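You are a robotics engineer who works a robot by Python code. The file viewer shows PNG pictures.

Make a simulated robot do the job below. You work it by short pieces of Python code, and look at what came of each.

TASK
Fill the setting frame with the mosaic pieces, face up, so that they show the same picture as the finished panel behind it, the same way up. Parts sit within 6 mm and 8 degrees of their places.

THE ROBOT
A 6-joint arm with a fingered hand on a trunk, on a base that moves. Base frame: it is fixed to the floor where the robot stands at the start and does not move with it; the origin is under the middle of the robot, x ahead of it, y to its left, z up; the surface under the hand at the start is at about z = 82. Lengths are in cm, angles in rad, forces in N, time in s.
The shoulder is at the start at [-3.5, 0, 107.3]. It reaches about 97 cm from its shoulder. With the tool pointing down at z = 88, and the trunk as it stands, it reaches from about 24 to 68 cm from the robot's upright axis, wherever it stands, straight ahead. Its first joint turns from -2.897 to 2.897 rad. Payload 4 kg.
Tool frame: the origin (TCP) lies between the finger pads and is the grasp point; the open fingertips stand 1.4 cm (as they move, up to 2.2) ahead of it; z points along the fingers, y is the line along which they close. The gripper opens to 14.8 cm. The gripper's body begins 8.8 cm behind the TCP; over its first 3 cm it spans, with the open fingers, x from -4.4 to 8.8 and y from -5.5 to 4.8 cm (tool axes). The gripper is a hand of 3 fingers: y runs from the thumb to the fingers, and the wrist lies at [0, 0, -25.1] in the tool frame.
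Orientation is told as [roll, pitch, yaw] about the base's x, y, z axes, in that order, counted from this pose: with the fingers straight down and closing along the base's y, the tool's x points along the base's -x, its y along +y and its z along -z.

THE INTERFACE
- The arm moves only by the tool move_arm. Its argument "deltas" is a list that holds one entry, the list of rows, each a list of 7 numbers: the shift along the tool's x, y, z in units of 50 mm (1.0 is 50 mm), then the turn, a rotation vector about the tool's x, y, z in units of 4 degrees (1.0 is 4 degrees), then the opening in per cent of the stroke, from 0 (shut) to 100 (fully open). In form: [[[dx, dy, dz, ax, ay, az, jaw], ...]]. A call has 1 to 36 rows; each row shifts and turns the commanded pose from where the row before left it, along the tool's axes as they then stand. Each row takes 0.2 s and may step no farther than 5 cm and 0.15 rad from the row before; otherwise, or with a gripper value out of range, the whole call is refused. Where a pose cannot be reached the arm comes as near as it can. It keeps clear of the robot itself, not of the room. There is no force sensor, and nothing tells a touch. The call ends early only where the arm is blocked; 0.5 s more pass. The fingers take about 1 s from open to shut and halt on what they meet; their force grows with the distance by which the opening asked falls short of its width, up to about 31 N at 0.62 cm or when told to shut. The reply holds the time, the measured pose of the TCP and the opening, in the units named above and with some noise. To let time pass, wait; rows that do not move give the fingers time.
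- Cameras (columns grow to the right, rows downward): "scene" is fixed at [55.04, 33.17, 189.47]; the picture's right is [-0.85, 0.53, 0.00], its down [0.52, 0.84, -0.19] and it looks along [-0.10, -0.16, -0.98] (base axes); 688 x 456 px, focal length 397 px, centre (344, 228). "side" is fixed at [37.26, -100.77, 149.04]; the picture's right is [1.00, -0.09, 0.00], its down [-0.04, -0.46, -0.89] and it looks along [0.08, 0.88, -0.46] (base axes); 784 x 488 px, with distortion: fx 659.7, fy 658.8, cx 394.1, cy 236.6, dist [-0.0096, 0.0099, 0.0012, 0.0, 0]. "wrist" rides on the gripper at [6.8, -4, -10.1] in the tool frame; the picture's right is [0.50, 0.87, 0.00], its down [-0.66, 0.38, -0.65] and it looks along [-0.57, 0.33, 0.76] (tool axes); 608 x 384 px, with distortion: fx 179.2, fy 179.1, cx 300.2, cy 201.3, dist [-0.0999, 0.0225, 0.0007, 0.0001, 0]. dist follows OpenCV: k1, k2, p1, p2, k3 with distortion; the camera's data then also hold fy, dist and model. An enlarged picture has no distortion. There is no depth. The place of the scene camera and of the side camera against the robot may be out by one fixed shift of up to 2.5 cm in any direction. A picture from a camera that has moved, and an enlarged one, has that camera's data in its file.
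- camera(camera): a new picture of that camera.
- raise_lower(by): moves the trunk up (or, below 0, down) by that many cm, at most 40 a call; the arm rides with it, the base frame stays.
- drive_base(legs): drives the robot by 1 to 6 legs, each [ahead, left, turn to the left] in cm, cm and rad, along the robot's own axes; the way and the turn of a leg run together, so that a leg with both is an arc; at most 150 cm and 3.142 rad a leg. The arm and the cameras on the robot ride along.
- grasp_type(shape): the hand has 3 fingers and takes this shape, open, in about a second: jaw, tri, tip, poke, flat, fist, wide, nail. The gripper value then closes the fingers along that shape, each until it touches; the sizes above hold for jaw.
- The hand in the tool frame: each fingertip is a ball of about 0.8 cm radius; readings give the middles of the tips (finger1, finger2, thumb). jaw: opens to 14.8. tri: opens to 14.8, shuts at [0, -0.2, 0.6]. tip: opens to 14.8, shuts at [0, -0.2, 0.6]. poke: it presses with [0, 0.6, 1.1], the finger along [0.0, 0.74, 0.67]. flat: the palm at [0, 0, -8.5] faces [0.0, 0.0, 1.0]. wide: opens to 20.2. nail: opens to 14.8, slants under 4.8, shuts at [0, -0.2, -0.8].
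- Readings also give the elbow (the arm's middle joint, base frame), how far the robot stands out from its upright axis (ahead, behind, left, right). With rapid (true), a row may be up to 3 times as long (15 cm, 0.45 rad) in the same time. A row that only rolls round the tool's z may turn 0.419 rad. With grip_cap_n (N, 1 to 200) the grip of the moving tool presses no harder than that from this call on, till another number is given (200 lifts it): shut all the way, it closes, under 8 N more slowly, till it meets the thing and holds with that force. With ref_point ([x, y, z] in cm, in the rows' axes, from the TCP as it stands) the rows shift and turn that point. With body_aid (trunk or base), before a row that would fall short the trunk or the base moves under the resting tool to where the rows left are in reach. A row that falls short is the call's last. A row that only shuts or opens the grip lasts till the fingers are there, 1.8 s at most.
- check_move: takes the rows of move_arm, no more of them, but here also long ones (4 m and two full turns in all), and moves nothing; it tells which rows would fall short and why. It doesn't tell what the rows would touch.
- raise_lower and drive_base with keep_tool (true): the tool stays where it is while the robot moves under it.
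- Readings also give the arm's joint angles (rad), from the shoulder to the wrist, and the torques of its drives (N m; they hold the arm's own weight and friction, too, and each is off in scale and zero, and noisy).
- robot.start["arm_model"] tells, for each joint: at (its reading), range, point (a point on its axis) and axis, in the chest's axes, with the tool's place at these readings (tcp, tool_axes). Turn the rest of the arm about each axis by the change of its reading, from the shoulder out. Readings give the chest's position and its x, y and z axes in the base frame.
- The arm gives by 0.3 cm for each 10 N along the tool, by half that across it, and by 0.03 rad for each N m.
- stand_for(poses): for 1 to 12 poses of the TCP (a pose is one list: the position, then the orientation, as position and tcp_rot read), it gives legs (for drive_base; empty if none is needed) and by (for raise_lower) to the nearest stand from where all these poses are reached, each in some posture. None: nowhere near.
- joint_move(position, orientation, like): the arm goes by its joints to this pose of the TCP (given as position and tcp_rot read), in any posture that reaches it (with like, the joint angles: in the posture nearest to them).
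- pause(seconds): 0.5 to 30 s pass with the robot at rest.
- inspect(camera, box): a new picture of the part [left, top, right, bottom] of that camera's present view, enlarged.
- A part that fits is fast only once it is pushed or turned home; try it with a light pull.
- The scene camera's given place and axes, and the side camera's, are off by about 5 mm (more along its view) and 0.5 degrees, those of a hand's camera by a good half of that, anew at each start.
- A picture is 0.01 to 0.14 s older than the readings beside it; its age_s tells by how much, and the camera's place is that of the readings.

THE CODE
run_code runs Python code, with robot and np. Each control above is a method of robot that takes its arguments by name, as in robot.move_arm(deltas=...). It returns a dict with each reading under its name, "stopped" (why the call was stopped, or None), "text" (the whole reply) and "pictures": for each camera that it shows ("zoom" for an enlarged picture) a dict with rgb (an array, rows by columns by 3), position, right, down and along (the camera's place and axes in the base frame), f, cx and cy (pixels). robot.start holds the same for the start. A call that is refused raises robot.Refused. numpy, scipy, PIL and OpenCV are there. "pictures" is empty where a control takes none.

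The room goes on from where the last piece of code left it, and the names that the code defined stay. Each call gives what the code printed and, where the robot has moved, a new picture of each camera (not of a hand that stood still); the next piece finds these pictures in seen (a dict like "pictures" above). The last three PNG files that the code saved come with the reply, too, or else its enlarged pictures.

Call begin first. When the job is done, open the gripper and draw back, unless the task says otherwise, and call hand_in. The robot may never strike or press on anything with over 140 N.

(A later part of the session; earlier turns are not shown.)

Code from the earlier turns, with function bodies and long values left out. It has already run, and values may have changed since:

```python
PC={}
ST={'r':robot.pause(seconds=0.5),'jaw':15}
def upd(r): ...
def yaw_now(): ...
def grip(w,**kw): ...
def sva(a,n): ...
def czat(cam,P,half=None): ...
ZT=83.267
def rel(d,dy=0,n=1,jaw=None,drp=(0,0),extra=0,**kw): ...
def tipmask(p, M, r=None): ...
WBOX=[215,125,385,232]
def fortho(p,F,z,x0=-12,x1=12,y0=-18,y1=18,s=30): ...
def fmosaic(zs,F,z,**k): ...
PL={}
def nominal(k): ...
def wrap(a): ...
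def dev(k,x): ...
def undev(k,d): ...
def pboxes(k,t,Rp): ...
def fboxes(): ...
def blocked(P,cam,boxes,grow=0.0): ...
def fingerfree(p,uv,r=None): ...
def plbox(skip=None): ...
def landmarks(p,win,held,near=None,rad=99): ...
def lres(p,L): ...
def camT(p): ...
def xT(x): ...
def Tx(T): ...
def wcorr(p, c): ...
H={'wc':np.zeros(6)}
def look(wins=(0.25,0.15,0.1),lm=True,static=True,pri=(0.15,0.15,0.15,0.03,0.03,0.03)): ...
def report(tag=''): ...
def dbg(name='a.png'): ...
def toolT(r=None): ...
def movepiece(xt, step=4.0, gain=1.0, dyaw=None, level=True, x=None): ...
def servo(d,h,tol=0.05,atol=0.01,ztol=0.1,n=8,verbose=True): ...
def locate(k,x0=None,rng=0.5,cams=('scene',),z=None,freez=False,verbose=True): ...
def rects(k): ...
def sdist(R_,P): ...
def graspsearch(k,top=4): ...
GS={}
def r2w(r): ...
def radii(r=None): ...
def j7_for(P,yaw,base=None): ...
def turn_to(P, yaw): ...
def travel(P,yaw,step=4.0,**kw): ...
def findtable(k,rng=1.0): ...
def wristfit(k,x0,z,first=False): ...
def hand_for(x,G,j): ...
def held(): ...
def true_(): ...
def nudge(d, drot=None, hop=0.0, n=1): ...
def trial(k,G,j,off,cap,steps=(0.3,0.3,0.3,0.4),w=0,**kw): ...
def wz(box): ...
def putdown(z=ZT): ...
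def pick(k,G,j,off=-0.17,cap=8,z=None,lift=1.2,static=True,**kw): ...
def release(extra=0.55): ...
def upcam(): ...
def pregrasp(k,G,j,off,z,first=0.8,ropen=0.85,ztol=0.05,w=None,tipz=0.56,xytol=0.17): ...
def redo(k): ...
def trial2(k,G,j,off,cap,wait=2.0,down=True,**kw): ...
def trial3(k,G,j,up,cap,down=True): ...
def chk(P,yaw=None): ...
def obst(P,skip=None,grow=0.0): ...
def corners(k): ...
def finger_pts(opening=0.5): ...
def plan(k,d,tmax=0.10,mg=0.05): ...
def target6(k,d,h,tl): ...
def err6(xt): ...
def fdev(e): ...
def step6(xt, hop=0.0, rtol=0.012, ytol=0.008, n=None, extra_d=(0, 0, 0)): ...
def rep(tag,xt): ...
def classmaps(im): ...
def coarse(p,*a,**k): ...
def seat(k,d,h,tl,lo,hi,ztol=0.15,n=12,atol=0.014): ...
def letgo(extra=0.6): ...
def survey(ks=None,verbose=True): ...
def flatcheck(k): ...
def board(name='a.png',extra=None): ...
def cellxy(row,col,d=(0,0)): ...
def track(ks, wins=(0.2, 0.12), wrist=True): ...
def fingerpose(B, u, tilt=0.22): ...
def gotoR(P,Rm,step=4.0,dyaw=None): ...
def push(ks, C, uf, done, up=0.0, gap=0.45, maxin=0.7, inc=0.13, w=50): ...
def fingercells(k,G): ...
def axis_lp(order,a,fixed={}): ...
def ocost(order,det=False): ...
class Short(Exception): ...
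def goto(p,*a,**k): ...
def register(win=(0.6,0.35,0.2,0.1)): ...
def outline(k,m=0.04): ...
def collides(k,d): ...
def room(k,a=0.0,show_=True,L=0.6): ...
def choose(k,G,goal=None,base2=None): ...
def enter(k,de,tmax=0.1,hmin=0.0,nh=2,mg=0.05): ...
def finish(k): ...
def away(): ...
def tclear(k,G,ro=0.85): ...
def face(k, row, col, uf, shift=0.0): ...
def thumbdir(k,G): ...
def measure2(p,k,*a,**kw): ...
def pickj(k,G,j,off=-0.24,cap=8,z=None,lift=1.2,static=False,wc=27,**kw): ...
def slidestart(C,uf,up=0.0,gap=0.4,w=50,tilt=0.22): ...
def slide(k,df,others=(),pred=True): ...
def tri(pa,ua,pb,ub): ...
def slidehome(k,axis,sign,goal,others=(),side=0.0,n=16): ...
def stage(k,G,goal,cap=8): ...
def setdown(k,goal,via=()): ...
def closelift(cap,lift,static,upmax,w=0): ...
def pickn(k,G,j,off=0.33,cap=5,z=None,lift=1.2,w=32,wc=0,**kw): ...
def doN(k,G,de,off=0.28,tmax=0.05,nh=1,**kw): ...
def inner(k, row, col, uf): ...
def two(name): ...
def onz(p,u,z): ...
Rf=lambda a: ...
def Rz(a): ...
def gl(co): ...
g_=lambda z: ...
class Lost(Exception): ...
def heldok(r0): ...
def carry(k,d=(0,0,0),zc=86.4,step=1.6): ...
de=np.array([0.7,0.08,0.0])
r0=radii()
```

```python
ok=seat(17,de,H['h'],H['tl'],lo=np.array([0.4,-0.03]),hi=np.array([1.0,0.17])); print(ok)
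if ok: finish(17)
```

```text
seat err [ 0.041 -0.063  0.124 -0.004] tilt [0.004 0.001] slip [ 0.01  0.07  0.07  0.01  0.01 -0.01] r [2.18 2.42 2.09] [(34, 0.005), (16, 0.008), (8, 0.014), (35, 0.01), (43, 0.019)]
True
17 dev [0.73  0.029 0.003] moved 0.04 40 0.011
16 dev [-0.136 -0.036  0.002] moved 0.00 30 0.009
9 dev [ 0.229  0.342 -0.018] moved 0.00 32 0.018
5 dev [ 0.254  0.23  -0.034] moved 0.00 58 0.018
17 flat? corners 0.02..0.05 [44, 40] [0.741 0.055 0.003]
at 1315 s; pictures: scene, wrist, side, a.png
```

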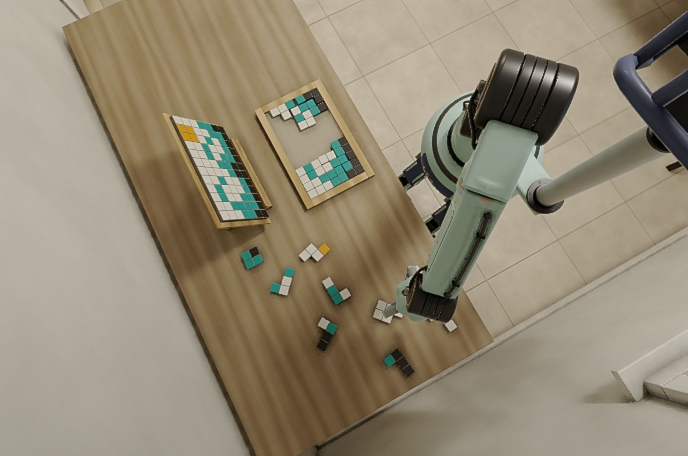

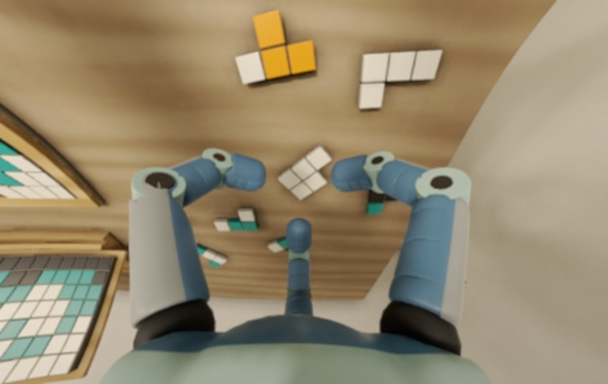

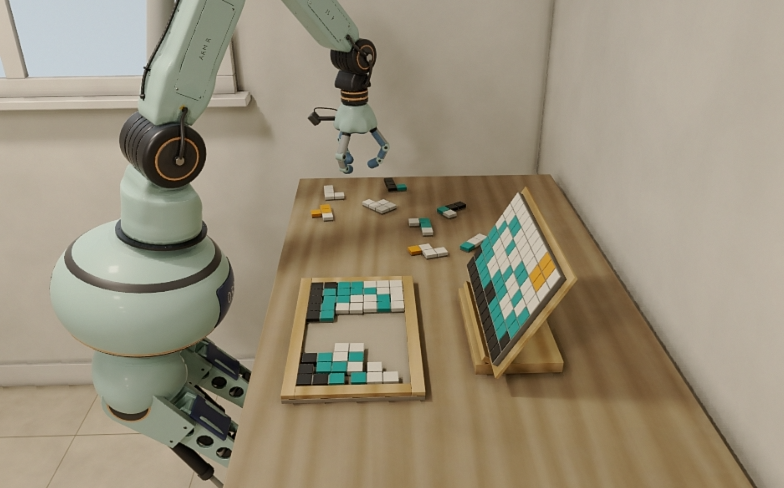

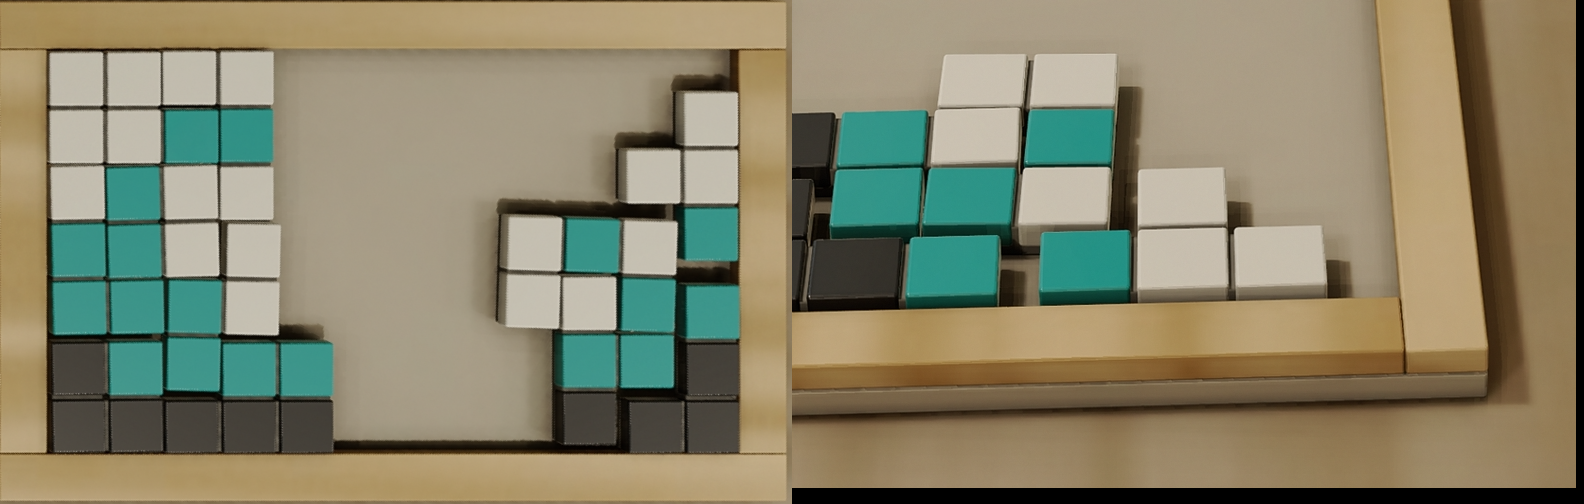

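```python
push([17,5,9],face(17,2,10,(-1,0),shift=0.1),(-1,0),lambda:dev(17,PL[17])[0]<-0.27,up=0.0,gap=0.45,maxin=1.35,inc=0.17)
sva(H['tp'][0]['rgb'],'a.png')
```

```text
tips [ 1.27 -0.11  1.29] {17: (array([0.745, 0.078, 0.01 ]), [36, 12]), 5: (array([ 0.27 ,  0.232, -0.032]), [27, 39]), 9: (array([ 0.247,  0.339, -0.017]), [31, 25])}
 in -0.15 tip -0.82 r 4.48 {17: (array([0.745, 0.079, 0.009]), [33, 11]), 5: (array([ 0.271,  0.229, -0.031]), [28, 42]), 9: (array([ 0.244,  0.34 , -0.017]), [31, 25])}
 in 0.02 tip -0.64 r 4.48 {17: (array([0.62 , 0.057, 0.028]), [33, 10]), 5: (array([ 0.269,  0.232, -0.031]), [29, 41]), 9: (array([ 0.247,  0.338, -0.015]), [24, 24])}
 in 0.19 tip -0.50 r 4.48 {17: (array([0.516, 0.04 , 0.04 ]), [33, 13]), 5: (array([ 0.264,  0.232, -0.033]), [31, 44]), 9: (array([ 0.255,  0.338, -0.017]), [27, 23])}
 in 0.36 tip -0.29 r 4.48 {17: (array([0.686, 0.053, 0.033]), [13, 11]), 5: (array([ 0.262,  0.24 , -0.034]), [32, 43]), 9: (array([ 0.258,  0.343, -0.012]), [26, 21])}
 in 0.53 tip -0.30 r 4.48 {17: (array([0.776, 0.054, 0.034]), [11, 8]), 5: (array([ 0.255,  0.231, -0.035]), [32, 46]), 9: (array([ 0.258,  0.335, -0.015]), [26, 22])}
 in 0.70 tip -0.17 r 4.68 {17: (array([0.675, 0.082, 0.03 ]), [11, 6]), 5: (array([ 0.12 ,  0.238, -0.036]), [33, 42]), 9: (array([ 0.165,  0.346, -0.032]), [24, 22])}
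 in 0.87 tip 0.20 r 4.54 {17: (array([0.676, 0.046, 0.027]), [10, 6]), 5: (array([-0.086,  0.249, -0.054]), [30, 39]), 9: (array([-0.017,  0.38 , -0.056]), [20, 21])}
 in 1.04 tip 0.08 r 4.68 {17: (array([0.676, 0.06 , 0.03 ]), [8, 7]), 5: (array([-0.109,  0.255, -0.058]), [34, 47]), 9: (array([-0.048,  0.383, -0.056]), [22, 25])}
 in 1.21 tip 0.40 r 4.73 {17: (array([0.675, 0.075, 0.036]), [9, 7]), 5: (array([-0.118,  0.256, -0.059]), [35, 48]), 9: (array([-0.063,  0.383, -0.053]), [23, 26])}
 in 1.38 tip 0.23 r 4.82 {17: (array([0.673, 0.124, 0.048]), [9, 5]), 5: (array([-0.153,  0.269, -0.05 ]), [34, 48]), 9: (array([-0.087,  0.386, -0.045]), [25, 25])}
at 1332 s; pictures: scene, wrist, side, a.png
```

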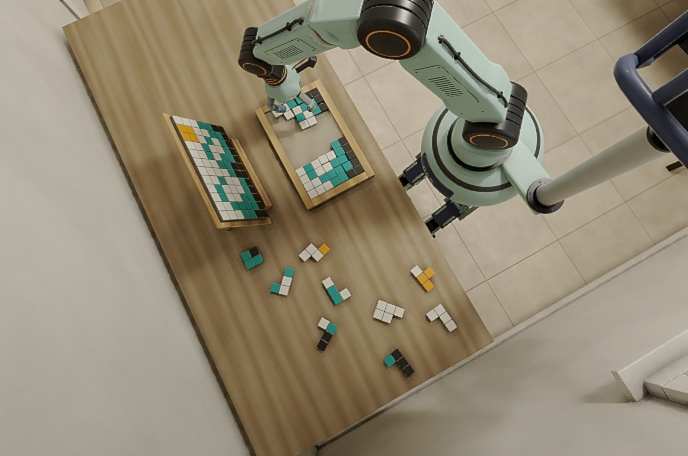

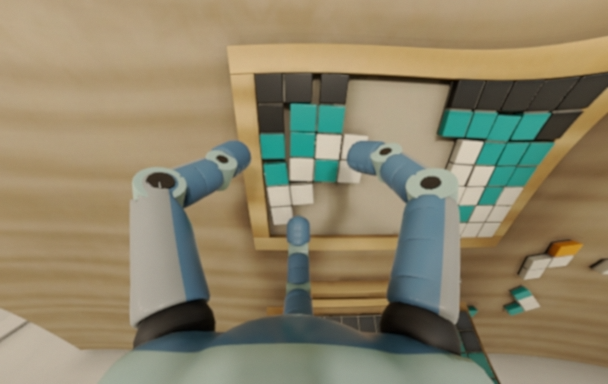

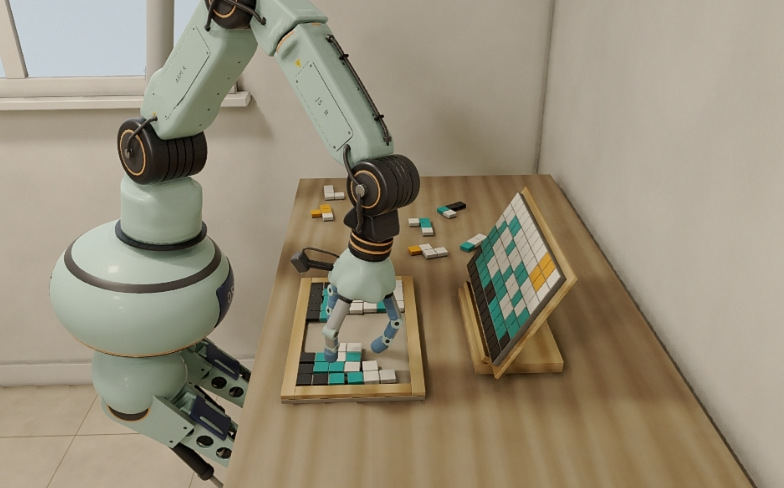

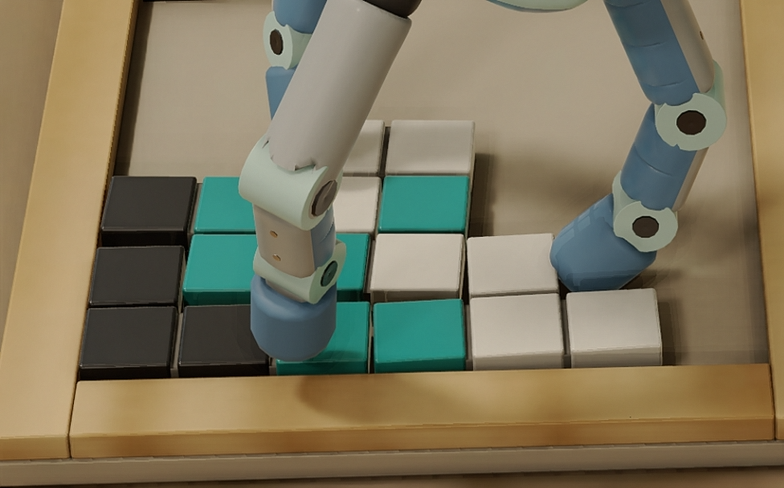

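```python
away(); PL[17]=undev(17,[-0.25,0.0,0.02]); survey([17,5,9,16])
push([5,9,17],face(5,4,8,(0,-1),shift=0.0),(0,-1),lambda:dev(5,PL[5])[1]<-0.19,up=0.0,gap=0.45,maxin=0.8,inc=0.17)
away(); survey([17,5,9,16]); board()
```

```text
17 dev [0.172 0.299 0.085] moved 0.52 43 0.016
5 dev [-0.167  0.251 -0.041] moved 0.02 50 0.017
9 dev [-0.1    0.388 -0.05 ] moved 0.01 34 0.013
16 dev [-0.137 -0.04  -0.001] moved 0.00 32 0.006
tips [-0.11  1.36  1.37] {5: (array([-0.151,  0.283, -0.041]), [43, 16]), 9: (array([-0.142,  0.389, -0.031]), [26, 2]), 17: (array([0.209, 0.342, 0.081]), [36, 12])}
 in -0.15 tip -0.77 r 4.47 {5: (array([-0.148,  0.262, -0.039]), [43, 17]), 9: (array([-0.158,  0.398, -0.034]), [25, 5]), 17: (array([0.211, 0.342, 0.082]), [35, 10])}
 in 0.02 tip -0.57 r 4.41 {5: (array([-0.141,  0.155, -0.031]), [42, 17]), 9: (array([-0.157,  0.389, -0.035]), [24, 5]), 17: (array([0.21 , 0.337, 0.083]), [35, 10])}
 in 0.19 tip -0.45 r 4.55 {5: (array([-0.123,  0.076, -0.028]), [42, 19]), 9: (array([-0.15 ,  0.304, -0.039]), [24, 6]), 17: (array([0.216, 0.282, 0.096]), [34, 11])}
 in 0.36 tip -0.31 r 4.53 {5: (array([-0.06 , -0.09 ,  0.001]), [42, 20]), 9: (array([-0.147,  0.085, -0.054]), [19, 6]), 17: (array([0.302, 0.109, 0.056]), [34, 15])}
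 in 0.53 tip -0.36 r 4.73 {5: (array([-0.014, -0.149,  0.009]), [41, 21]), 9: (array([-0.116, -0.011, -0.047]), [21, 6]), 17: (array([0.348, 0.002, 0.026]), [31, 16])}
 in 0.70 tip -0.19 r 4.72 {5: (array([ 0.003, -0.187,  0.005]), [41, 21]), 9: (array([-0.025, -0.016, -0.06 ]), [24, 3]), 17: (array([ 0.371, -0.06 ,  0.006]), [34, 14])}
 in 0.87 tip 0.01 r 4.75 {5: (array([-0.   , -0.194,  0.004]), [40, 22]), 9: (array([-0.051, -0.009, -0.066]), [23, 7]), 17: (array([ 0.376, -0.079,  0.001]), [34, 15])}
17 dev [ 0.349 -0.115 -0.002] moved 0.04 40 0.011
5 dev [-0.064  0.012 -0.01 ] moved 0.22 59 0.024
9 dev [-0.068  0.056 -0.042] moved 0.07 35 0.029
16 dev [-0.136 -0.104  0.   ] moved 0.06 28 0.003
at 1354 s; pictures: scene, wrist, side, a.png
```

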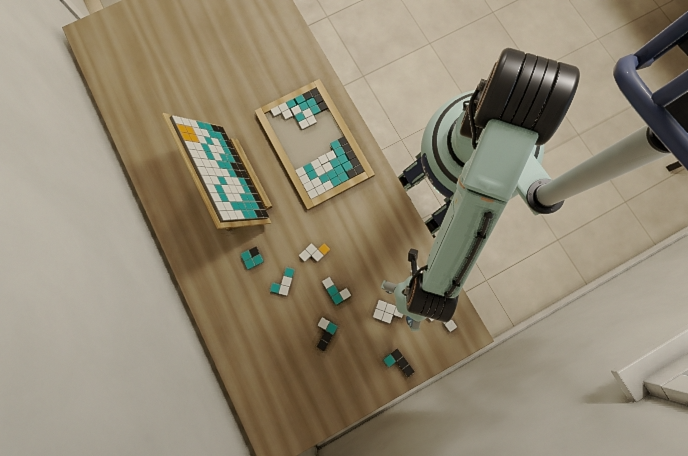

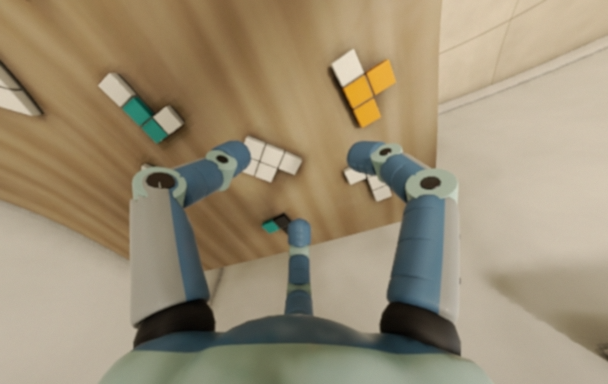

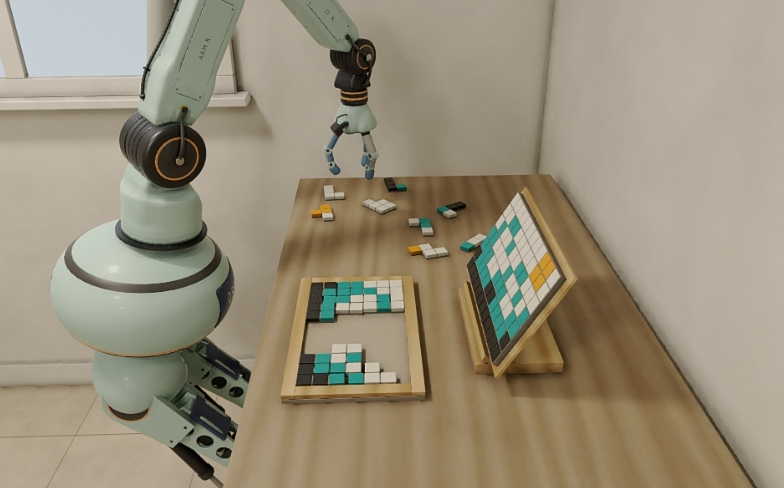

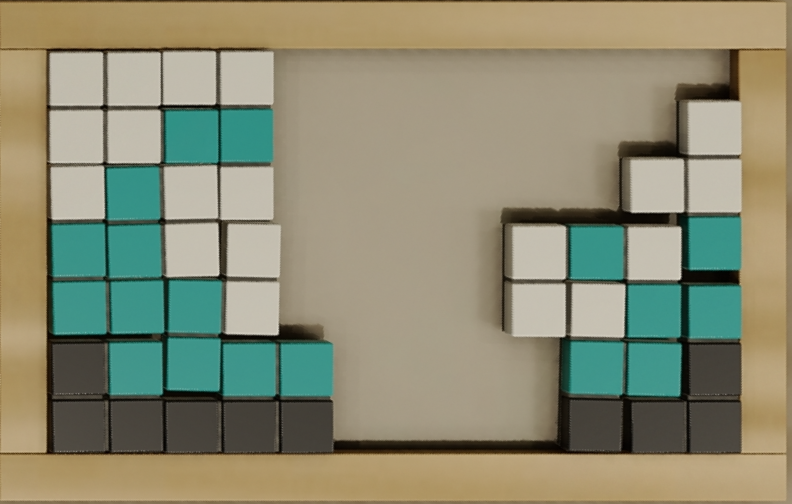

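```python
push([17,5],face(17,1,11,(-1,0),shift=-0.15),(-1,0),lambda:dev(17,PL[17])[0]<-0.19,up=0.15,gap=0.25,maxin=0.85,inc=0.15)
sva(H['tp'][0]['rgb'],'b.png')
away(); survey([17,5,9,16]); board()
```

```text
tips [1.53 0.07 1.54] {17: (array([ 0.355, -0.106,  0.003]), [32, 29]), 5: (array([-0.049,  0.018, -0.008]), [26, 44])}
 in -0.10 tip -0.61 r 4.48 {17: (array([ 0.283, -0.08 ,  0.01 ]), [28, 28]), 5: (array([-0.05 ,  0.018, -0.008]), [21, 42])}
 in 0.05 tip -0.56 r 4.48 {17: (array([ 0.127, -0.078,  0.005]), [29, 27]), 5: (array([-0.05 ,  0.018, -0.007]), [21, 43])}
 in 0.20 tip -0.17 r 4.48 {17: (array([-0.064, -0.027,  0.013]), [28, 26]), 5: (array([-0.05 ,  0.017, -0.007]), [20, 43])}
 in 0.35 tip -0.26 r 4.48 {17: (array([-0.125, -0.048,  0.003]), [25, 29]), 5: (array([-0.065,  0.016, -0.013]), [20, 45])}
 in 0.50 tip -0.15 r 4.61 {17: (array([-0.209,  0.006, -0.002]), [29, 29]), 5: (array([-0.105,  0.029, -0.015]), [21, 42])}
17 dev [-0.204  0.003 -0.   ] moved 0.01 41 0.012
5 dev [-0.097  0.034 -0.012] moved 0.01 56 0.010
9 dev [-0.079  0.045 -0.042] moved 0.02 37 0.038
16 dev [-0.127 -0.112  0.001] moved 0.01 24 0.004
at 1370 s; pictures: scene, wrist, side, b.png, a.png
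```

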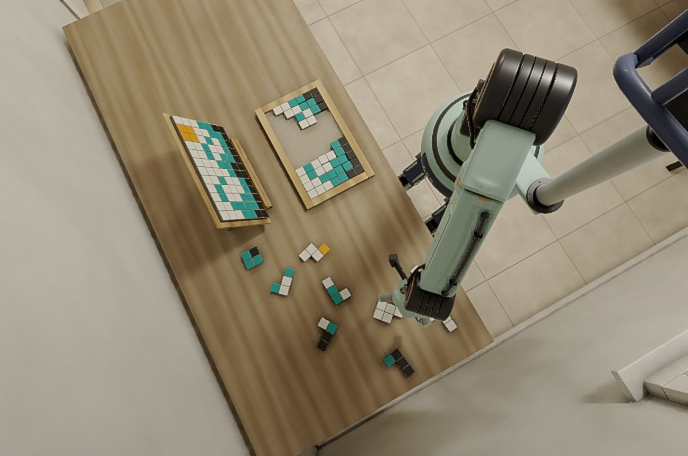

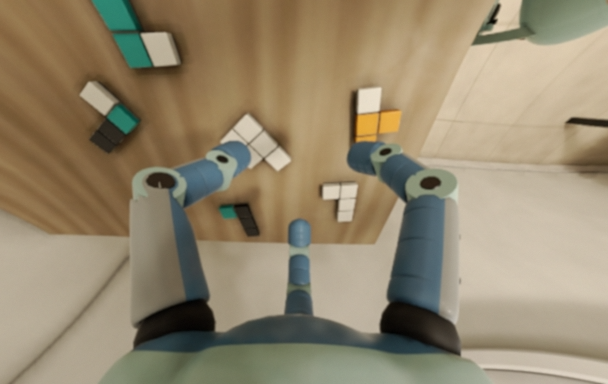

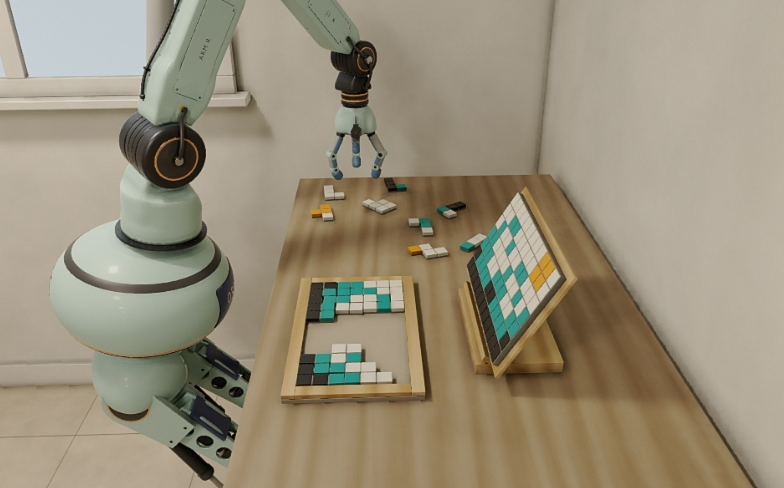

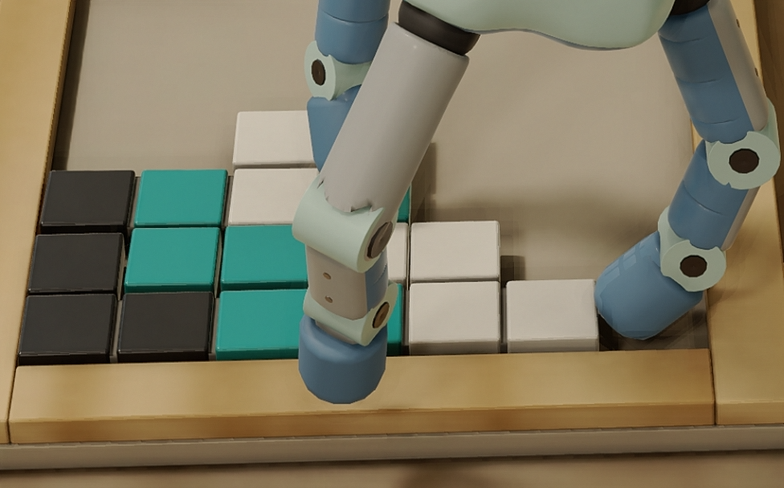

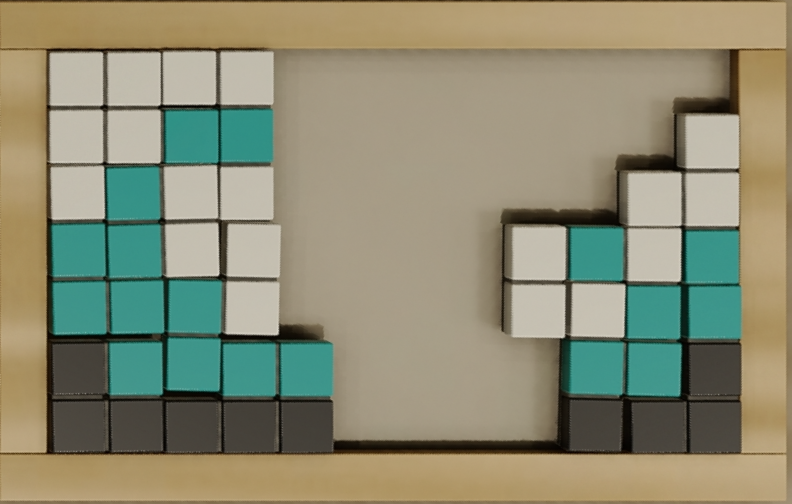

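```python
def pickn(k,G,j,off=0.33,cap=5,z=None,lift=1.2,w=32,wc=None,**kw):
    z=ZT if z is None else z
    if ST['r']['shape']!='nail': upd(robot.grasp_type(shape='nail'))
    grip(w)
    if pregrasp(k,G,j,off,z,ztol=0.06,w=w,tipz=-0.8,**kw) is None: return False
    w_=w; wl=18+(min(G[3])-2.2)/0.085
    while w_-4>=wl-0.5: w_-=4; grip(w_,grip_cap_n=cap); upd(robot.pause(seconds=0.5))
    print('closed',w_,radii())
    return closelift(cap,lift,False,0.6,max(w_-5,0) if wc is None else wc)
print(room(19,L=0.9))
travel([44,16,93],yaw_now()); print(findtable(19),findtable(18),findtable(14),findtable(4),findtable(10))
print(GS[19][2],tclear(19,GS[19][2]),choose(19,GS[19][2]))
de=np.array([-0.09,0.6,0.0])
ok=doN(19,GS[19][2],de,off=0.12,w=34,tmax=0.04,nh=2); print(ok)
```

```text
19 room x -0.30..0.05  y -0.05..0.90 best -0.1 0.1
(array([-0.1,  0.1,  0. ]), (np.float64(-0.2999999999999995), np.float64(0.05000000000000082)), (np.float64(-0.04999999999999927), np.float64(0.9000000000000016)))
True True True True True
(np.float64(1.3282644628099685), array([-0.2,  0. ]), 0, array([2.68, 2.2 , 2.2 ]), array([0., 0., 0.]), array([False, False, False]), array([1.67, 1.24, 1.24])) (4.54, 18) (1, [(0, 1.68, 1.51, -2.53, 2.49), (1, -2.51, -2.68, 1.66, 0.39), (2, -0.41, -0.59, -0.44, -1.7)])
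j 1 (1, -2.51, -2.68, 1.66, 0.4) clear (4.54, 18)
pre 4 [34.086 37.869  0.111 83.19 ] err [-0.003  0.068 -0.036] radii [3.369 3.329 3.27 ]
closed 18 [2.4   2.196 2.23 ]
held [33.927 37.946 84.245  0.001  0.025  0.116] up [0.247 0.274 0.225] r [2.434 2.113 2.07 ] slip [ 0.042 -0.004 -0.06  -0.001  0.026  0.009] [(46, 0.002)]
  at [44.13 14.08 86.19 -0.02  0.06 -0.06] up [0.41 0.32 0.41] r [2.34 2.28 2.19] [(48, 0.007)]
over dev [-0.344  0.746 -0.005] h 2.35 (2.19..2.45) tilt [-0.051  0.049] slip [-0. -0. -0.] c [-0.06  0.02  0.1 ] [(44, 0.005), (30, 0.017), (19, 0.032), (13, 0.018), (44, 0.024)]
 up [0.473 0.273 0.526] joints [0.77, 0.559, 0.0, 1.724, 0.171, 0.742, 0.22]
plan h 0.50 slope [-0.023 -0.034] corners 0.35..0.64
hover err [-0.032  0.055  0.061 -0.004] tilt [-0.002 -0.   ] slip [ 0.01  0.01  0.01 -0.    0.    0.  ] r [2.3  2.15 2.19] [(41, 0.004), (31, 0.013), (22, 0.011), (11, 0.007), (44, 0.022)]
hover err [ 0.03   0.007  0.003 -0.006] tilt [0.004 0.006] slip [-0.02 -0.01 -0.03 -0.01 -0.    0.  ] r [2.3  2.15 2.19] [(40, 0.013), (33, 0.015), (19, 0.017), (11, 0.023), (55, 0.025)]
hover err [ 0.07   0.099 -0.109 -0.006] tilt [-0.    -0.002] slip [ 0.01  0.01  0.03  0.01  0.   -0.  ] r [2.3  2.15 2.19] [(41, 0.004), (30, 0.018), (19, 0.018), (11, 0.018), (48, 0.031)]
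down err [ 0.027  0.004  0.019 -0.004] tilt [0.003 0.002] slip [-0.  0.  0. -0.  0.  0.] r [2.3  2.15 2.19] [(42, 0.006), (31, 0.011), (19, 0.015), (11, 0.027), (51, 0.024)]
True
at 1407 s; pictures: scene, wrist, side, a.png
```

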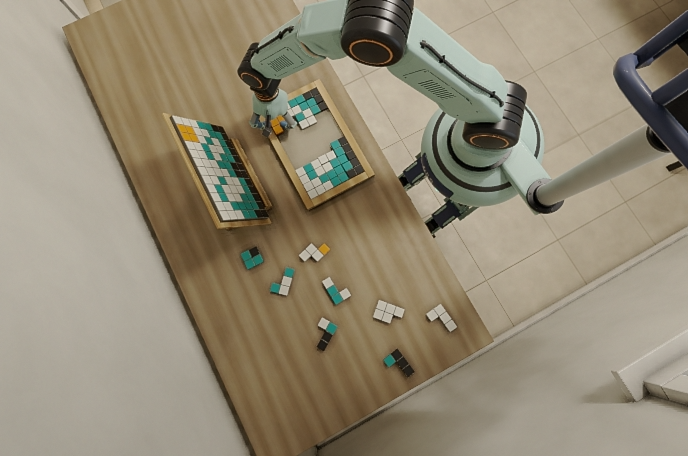

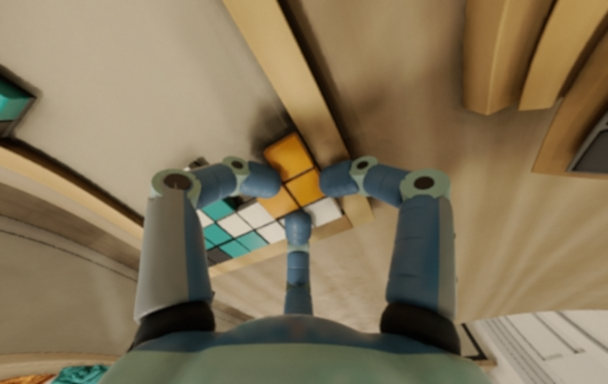

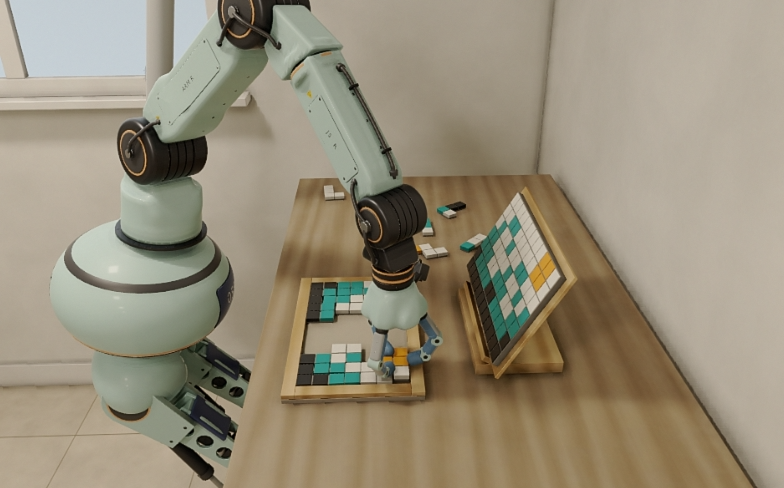

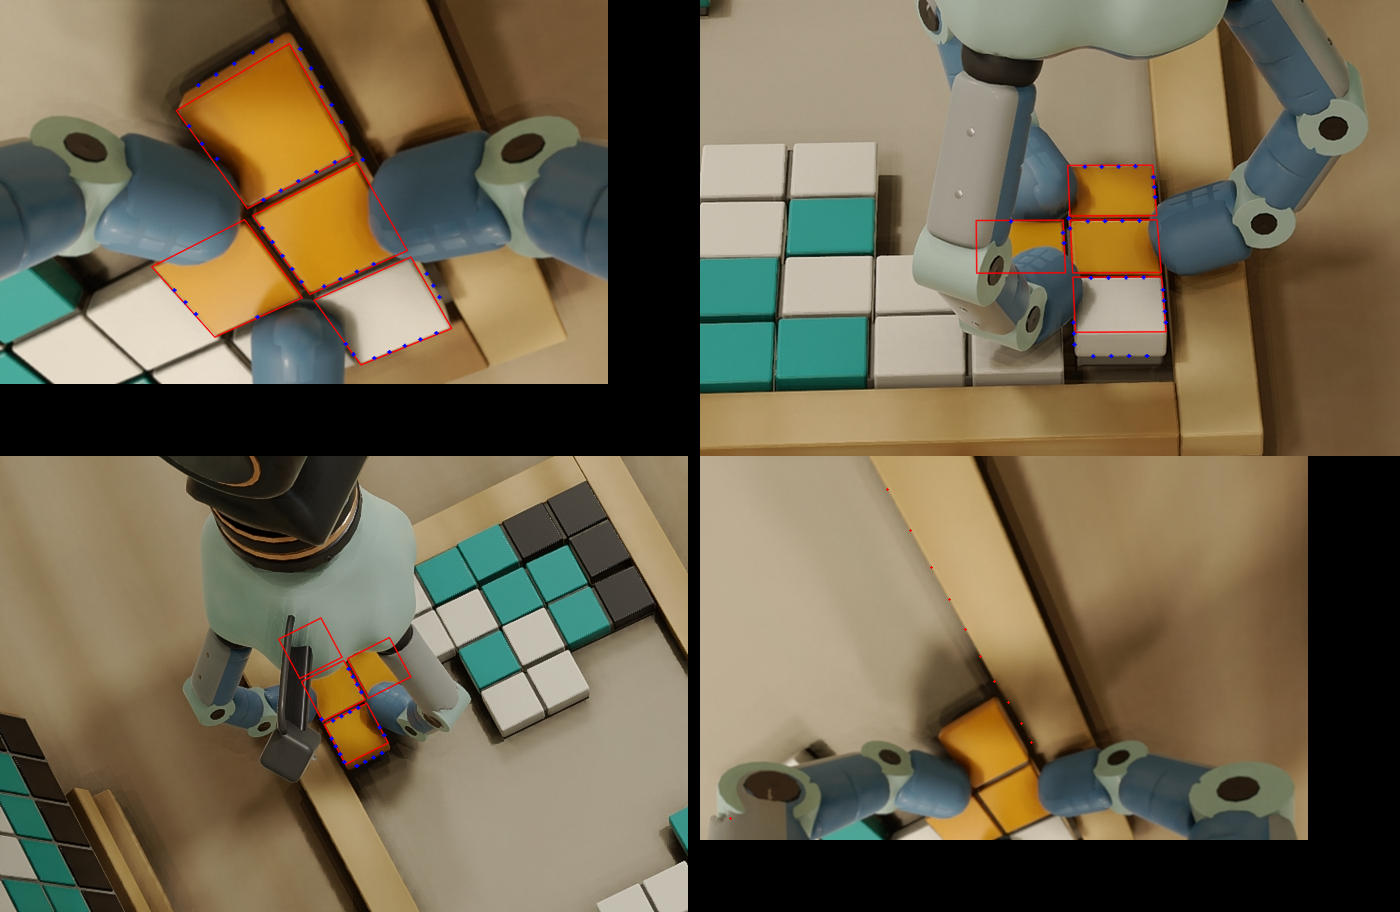

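```python
finish(19)
push([19],face(19,0,9,(0,-1),shift=-0.2),(0,-1),lambda:dev(19,PL[19])[1]<-0.1,up=0.1,gap=0.45,maxin=1.05,inc=0.17)
away(); PL[19]=undev(19,[-0.05,-0.1,0]); survey([19,17,5]); board()
```

```text
19 dev [-0.146  0.622  0.015] moved 0.09 52 0.009
9 dev [-0.079  0.041 -0.042] moved 0.00 36 0.036
5 dev [-0.097  0.034 -0.013] moved 0.00 56 0.010
17 dev [-0.208  0.003 -0.   ] moved 0.00 37 0.010
19 flat? corners 0.01..0.04 [52, 43] [-0.131  0.636  0.016]
tips [0.01 1.46 1.43] {19: (array([-0.12 ,  0.655,  0.018]), [38, 6])}
 in -0.15 tip -0.84 r 4.48 {19: (array([-0.12 ,  0.647,  0.017]), [37, 10])}
 in 0.02 tip -0.62 r 4.48 {19: (array([-0.127,  0.626,  0.02 ]), [37, 13])}
 in 0.19 tip -0.40 r 4.48 {19: (array([-0.107,  0.444,  0.009]), [35, 11])}
 in 0.36 tip -0.26 r 4.48 {19: (array([-0.114,  0.194,  0.005]), [35, 10])}
 in 0.53 tip -0.19 r 4.48 {19: (array([-0.084,  0.139, -0.006]), [35, 10])}
 in 0.70 tip 0.09 r 4.53 {19: (array([-0.063, -0.038, -0.024]), [35, 11])}
 in 0.87 tip 0.14 r 4.61 {19: (array([-0.073, -0.049, -0.02 ]), [35, 12])}
 in 1.04 tip 0.15 r 4.70 {19: (array([-0.09 , -0.06 , -0.015]), [36, 13])}
 in 1.21 tip 0.11 r 4.80 {19: (array([-0.117, -0.078, -0.006]), [35, 14])}
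19 dev [-0.167 -0.116 -0.   ] moved 0.12 52 0.009
17 dev [-0.208 -0.007 -0.002] moved 0.01 35 0.005
5 dev [-0.097  0.034 -0.012] moved 0.00 56 0.010
at 1435 s; pictures: scene, wrist, side, a.png
```

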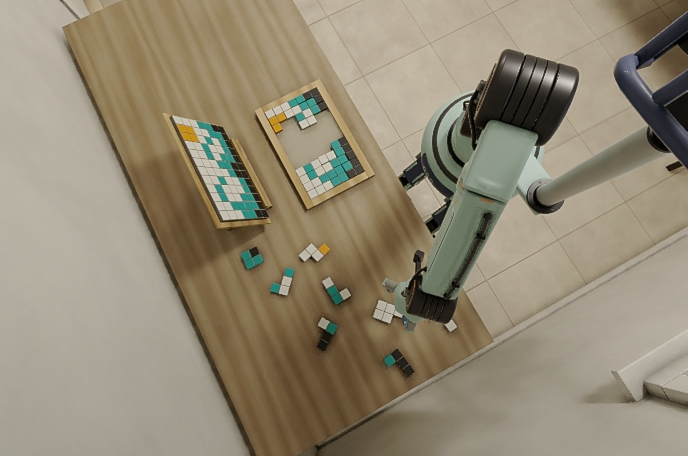

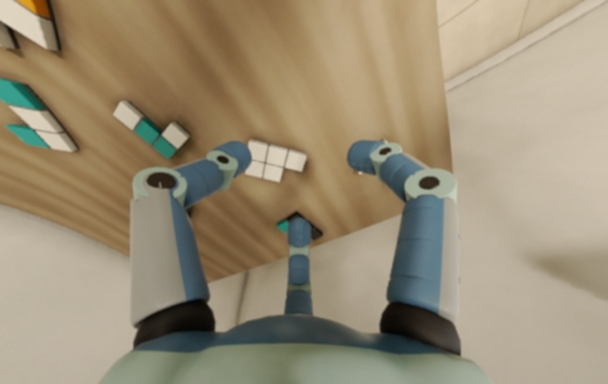

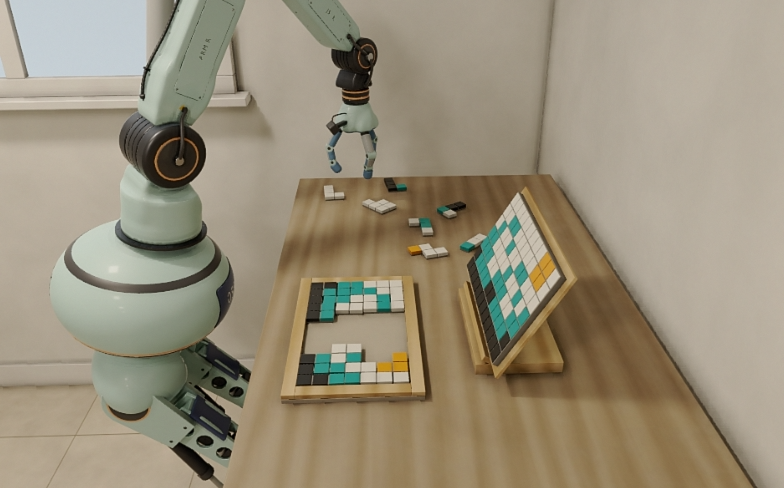

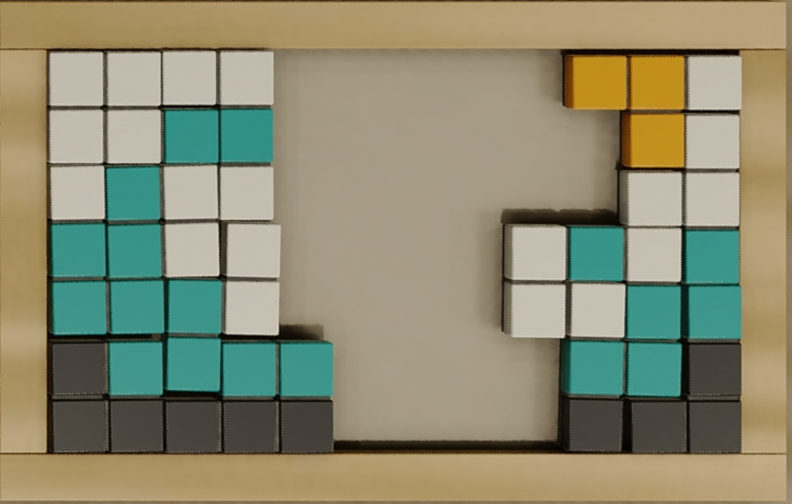

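```python
print(room(14,L=0.9))
push([5,9,17],face(5,4,8,(1,0),shift=0.1),(1,0),lambda:dev(5,PL[5])[0]-2.4*dev(5,PL[5])[2]>0.27,up=0.05,gap=0.45,maxin=0.6,inc=0.14)
away(); survey([5,9,17,19]); print(room(14,L=0.9)); board()
```

```text
14 room x -0.10..0.00  y 0.10..0.90 best -0.05 0.35
(array([-0.05,  0.35,  0.  ]), (np.float64(-0.09999999999999931), np.float64(7.771561172376096e-16)), (np.float64(0.10000000000000087), np.float64(0.9000000000000016)))
tips [1.85 1.84 0.31] {5: (array([-0.095,  0.048, -0.014]), [46, 28]), 9: (array([-0.053,  0.055, -0.026]), [38, 1]), 17: (array([-0.202,  0.019, -0.006]), [40, 13])}
 in -0.15 tip -0.66 r 4.51 {5: (array([-0.09 ,  0.05 , -0.013]), [45, 22]), 9: (array([-0.049,  0.057, -0.025]), [38, 0]), 17: (array([-0.195,  0.02 , -0.006]), [40, 11])}
 in -0.01 tip -0.57 r 4.51 {5: (array([-0.093,  0.047, -0.012]), [45, 21]), 9: (array([-0.05 ,  0.055, -0.025]), [37, 0]), 17: (array([-0.194,  0.019, -0.005]), [40, 10])}
 in 0.13 tip -0.49 r 4.51 {5: (array([-0.033,  0.043, -0.029]), [45, 24]), 9: (array([-0.05 ,  0.055, -0.025]), [38, 0]), 17: (array([-0.18 ,  0.016, -0.009]), [40, 11])}
 in 0.27 tip -0.23 r 4.51 {5: (array([ 0.073,  0.001, -0.051]), [43, 22]), 9: (array([-0.048,  0.068, -0.022]), [39, 0]), 17: (array([-0.138, -0.017, -0.021]), [40, 12])}
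 in 0.41 tip -0.10 r 4.51 {5: (array([ 0.121,  0.01 , -0.059]), [44, 21]), 9: (array([-0.039,  0.091, -0.017]), [39, 0]), 17: (array([-0.099, -0.021, -0.019]), [40, 11])}
 in 0.55 tip -0.05 r 4.58 {5: (array([ 0.156, -0.001, -0.068]), [44, 22]), 9: (array([-0.033,  0.105, -0.017]), [38, 0]), 17: (array([-0.062, -0.044, -0.012]), [40, 11])}
5 dev [ 0.182 -0.03  -0.083] moved 0.04 53 0.016
9 dev [-0.065  0.104 -0.029] moved 0.03 35 0.024
17 dev [-0.04  -0.09  -0.007] moved 0.05 40 0.020
19 dev [-0.104 -0.099 -0.004] moved 0.07 52 0.006
14 room x -0.10..0.40  y 0.15..0.90 best 0.15 0.45
(array([0.15, 0.45, 0.  ]), (np.float64(-0.09999999999999931), np.float64(0.40000000000000113)), (np.float64(0.1500000000000009), np.float64(0.9000000000000016)))
at 1451 s; pictures: scene, wrist, side, a.png
```

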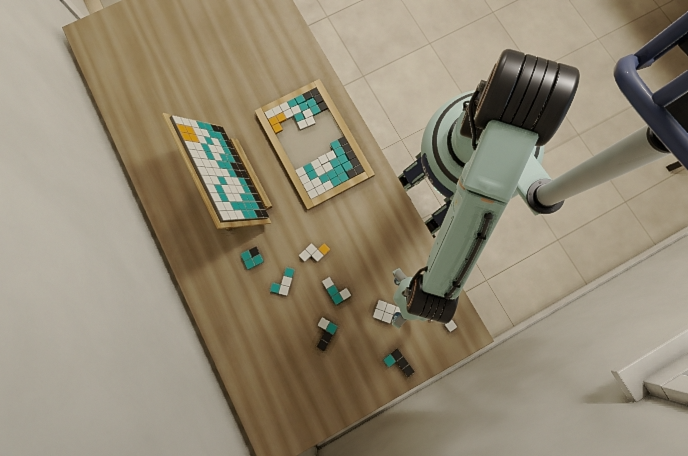

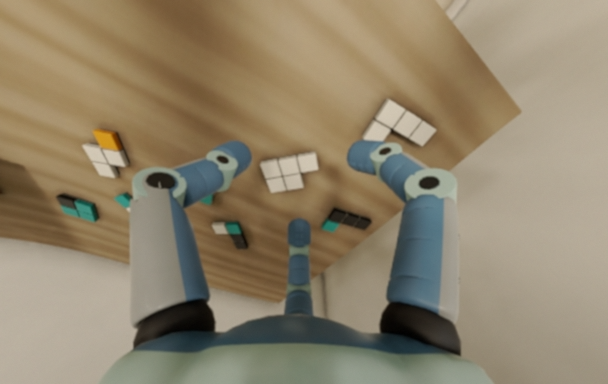

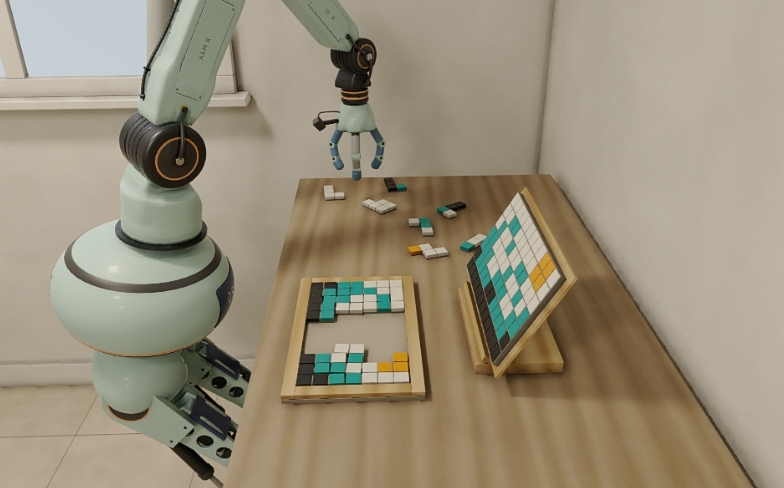

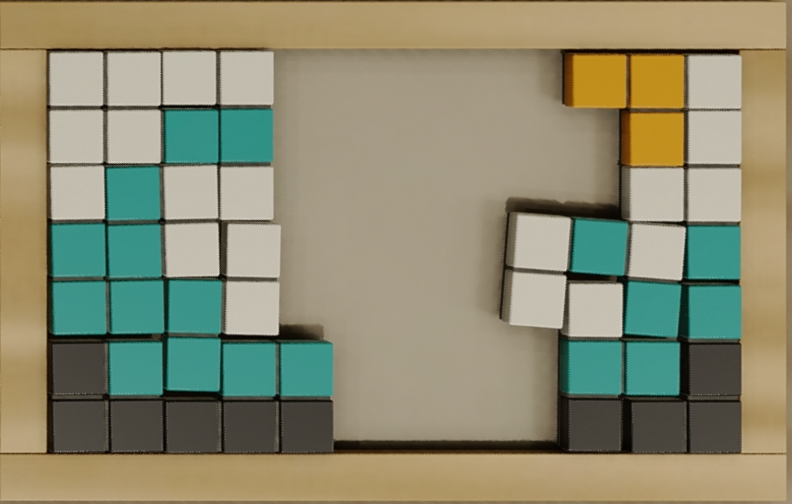

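```python
de=np.array([0.15,0.9,0.0]); print(GS[14][0])
travel([44,22,93],yaw_now())
ok=doN(14,GS[14][0],de,off=0.25,w=34,tmax=0.04,nh=2); print(ok)
```

```text
(np.float64(0.5833425160697879), array([-0.4, -1.3]), 40, array([2.2 , 2.24, 2.44]), array([ 0.   ,  8.888, 10.   ]), array([False, False, False]), array([1.383, 1.641, 1.679]))
j 1 (1, -1.83, -1.98, 0.97, -0.4) clear (4.77, 4)
pre 4 [51.416 52.319  0.091 83.105] err [ 0.036  0.054 -0.044] radii [3.216 3.404 3.31 ]
closed 18 [2.254 2.178 2.12 ]
held [51.351 52.496 84.305 -0.003 -0.021  0.042] up [0.355 0.279 0.33 ] r [2.254 2.026 2.12 ] slip [ 0.018  0.033 -0.009 -0.004 -0.019 -0.01 ] [(16, 0.002)]
  at [44.48 13.87 86.34  0.   -0.01 -0.07] up [0.38 0.2  0.32] r [2.25 2.04 2.12] [(16, 0.002)]
over dev [-0.238  0.942  0.001] h 2.58 (2.55..2.66) tilt [-0.001 -0.045] slip [-0.    0.   -0.01] c [-0.06  0.15 -0.01] [(22, 0.012), (16, 0.02), (9, 0.011), (17, 0.01), (58, 0.016)]
 up [0.413 0.476 0.49 ] joints [0.887, 0.33, 0.0, 2.203, 0.26, 0.518, -0.747]
plan h 0.22 slope [-0.002 -0.039] corners 0.06..0.33
hover err [-0.004  0.03  -0.107  0.006] tilt [0.003 0.019] slip [0.   0.   0.06 0.   0.02 0.  ] r [2.25 2.03 2.12] [(14, 0.005), (17, 0.007), (11, 0.015), (13, 0.007), (85, 0.031)]
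hover err [0.056 0.012 0.045 0.005] tilt [0.027 0.003] slip [ 0.   -0.05  0.05  0.02  0.    0.01] r [2.25 2.03 2.12] [(14, 0.005), (17, 0.013), (11, 0.004), (11, 0.009), (82, 0.035)]
hover err [-0.012 -0.    -0.144 -0.006] tilt [0.    0.006] slip [ 0.01 -0.01 -0.03 -0.    0.   -0.  ] r [2.25 2.03 2.12] [(23, 0.012), (16, 0.016), (10, 0.016), (12, 0.011), (83, 0.035)]
down err [ 0.088  0.012  0.414 -0.001] tilt [0.103 0.018] slip [-0.05 -0.    0.36  0.11  0.01  0.  ] r [2.25 2.03 2.12] [(13, 0.014), (11, 0.036), (6, 0.023), (11, 0.006), (83, 0.03)]
True
at 1488 s; pictures: scene, wrist, side, a.png
```

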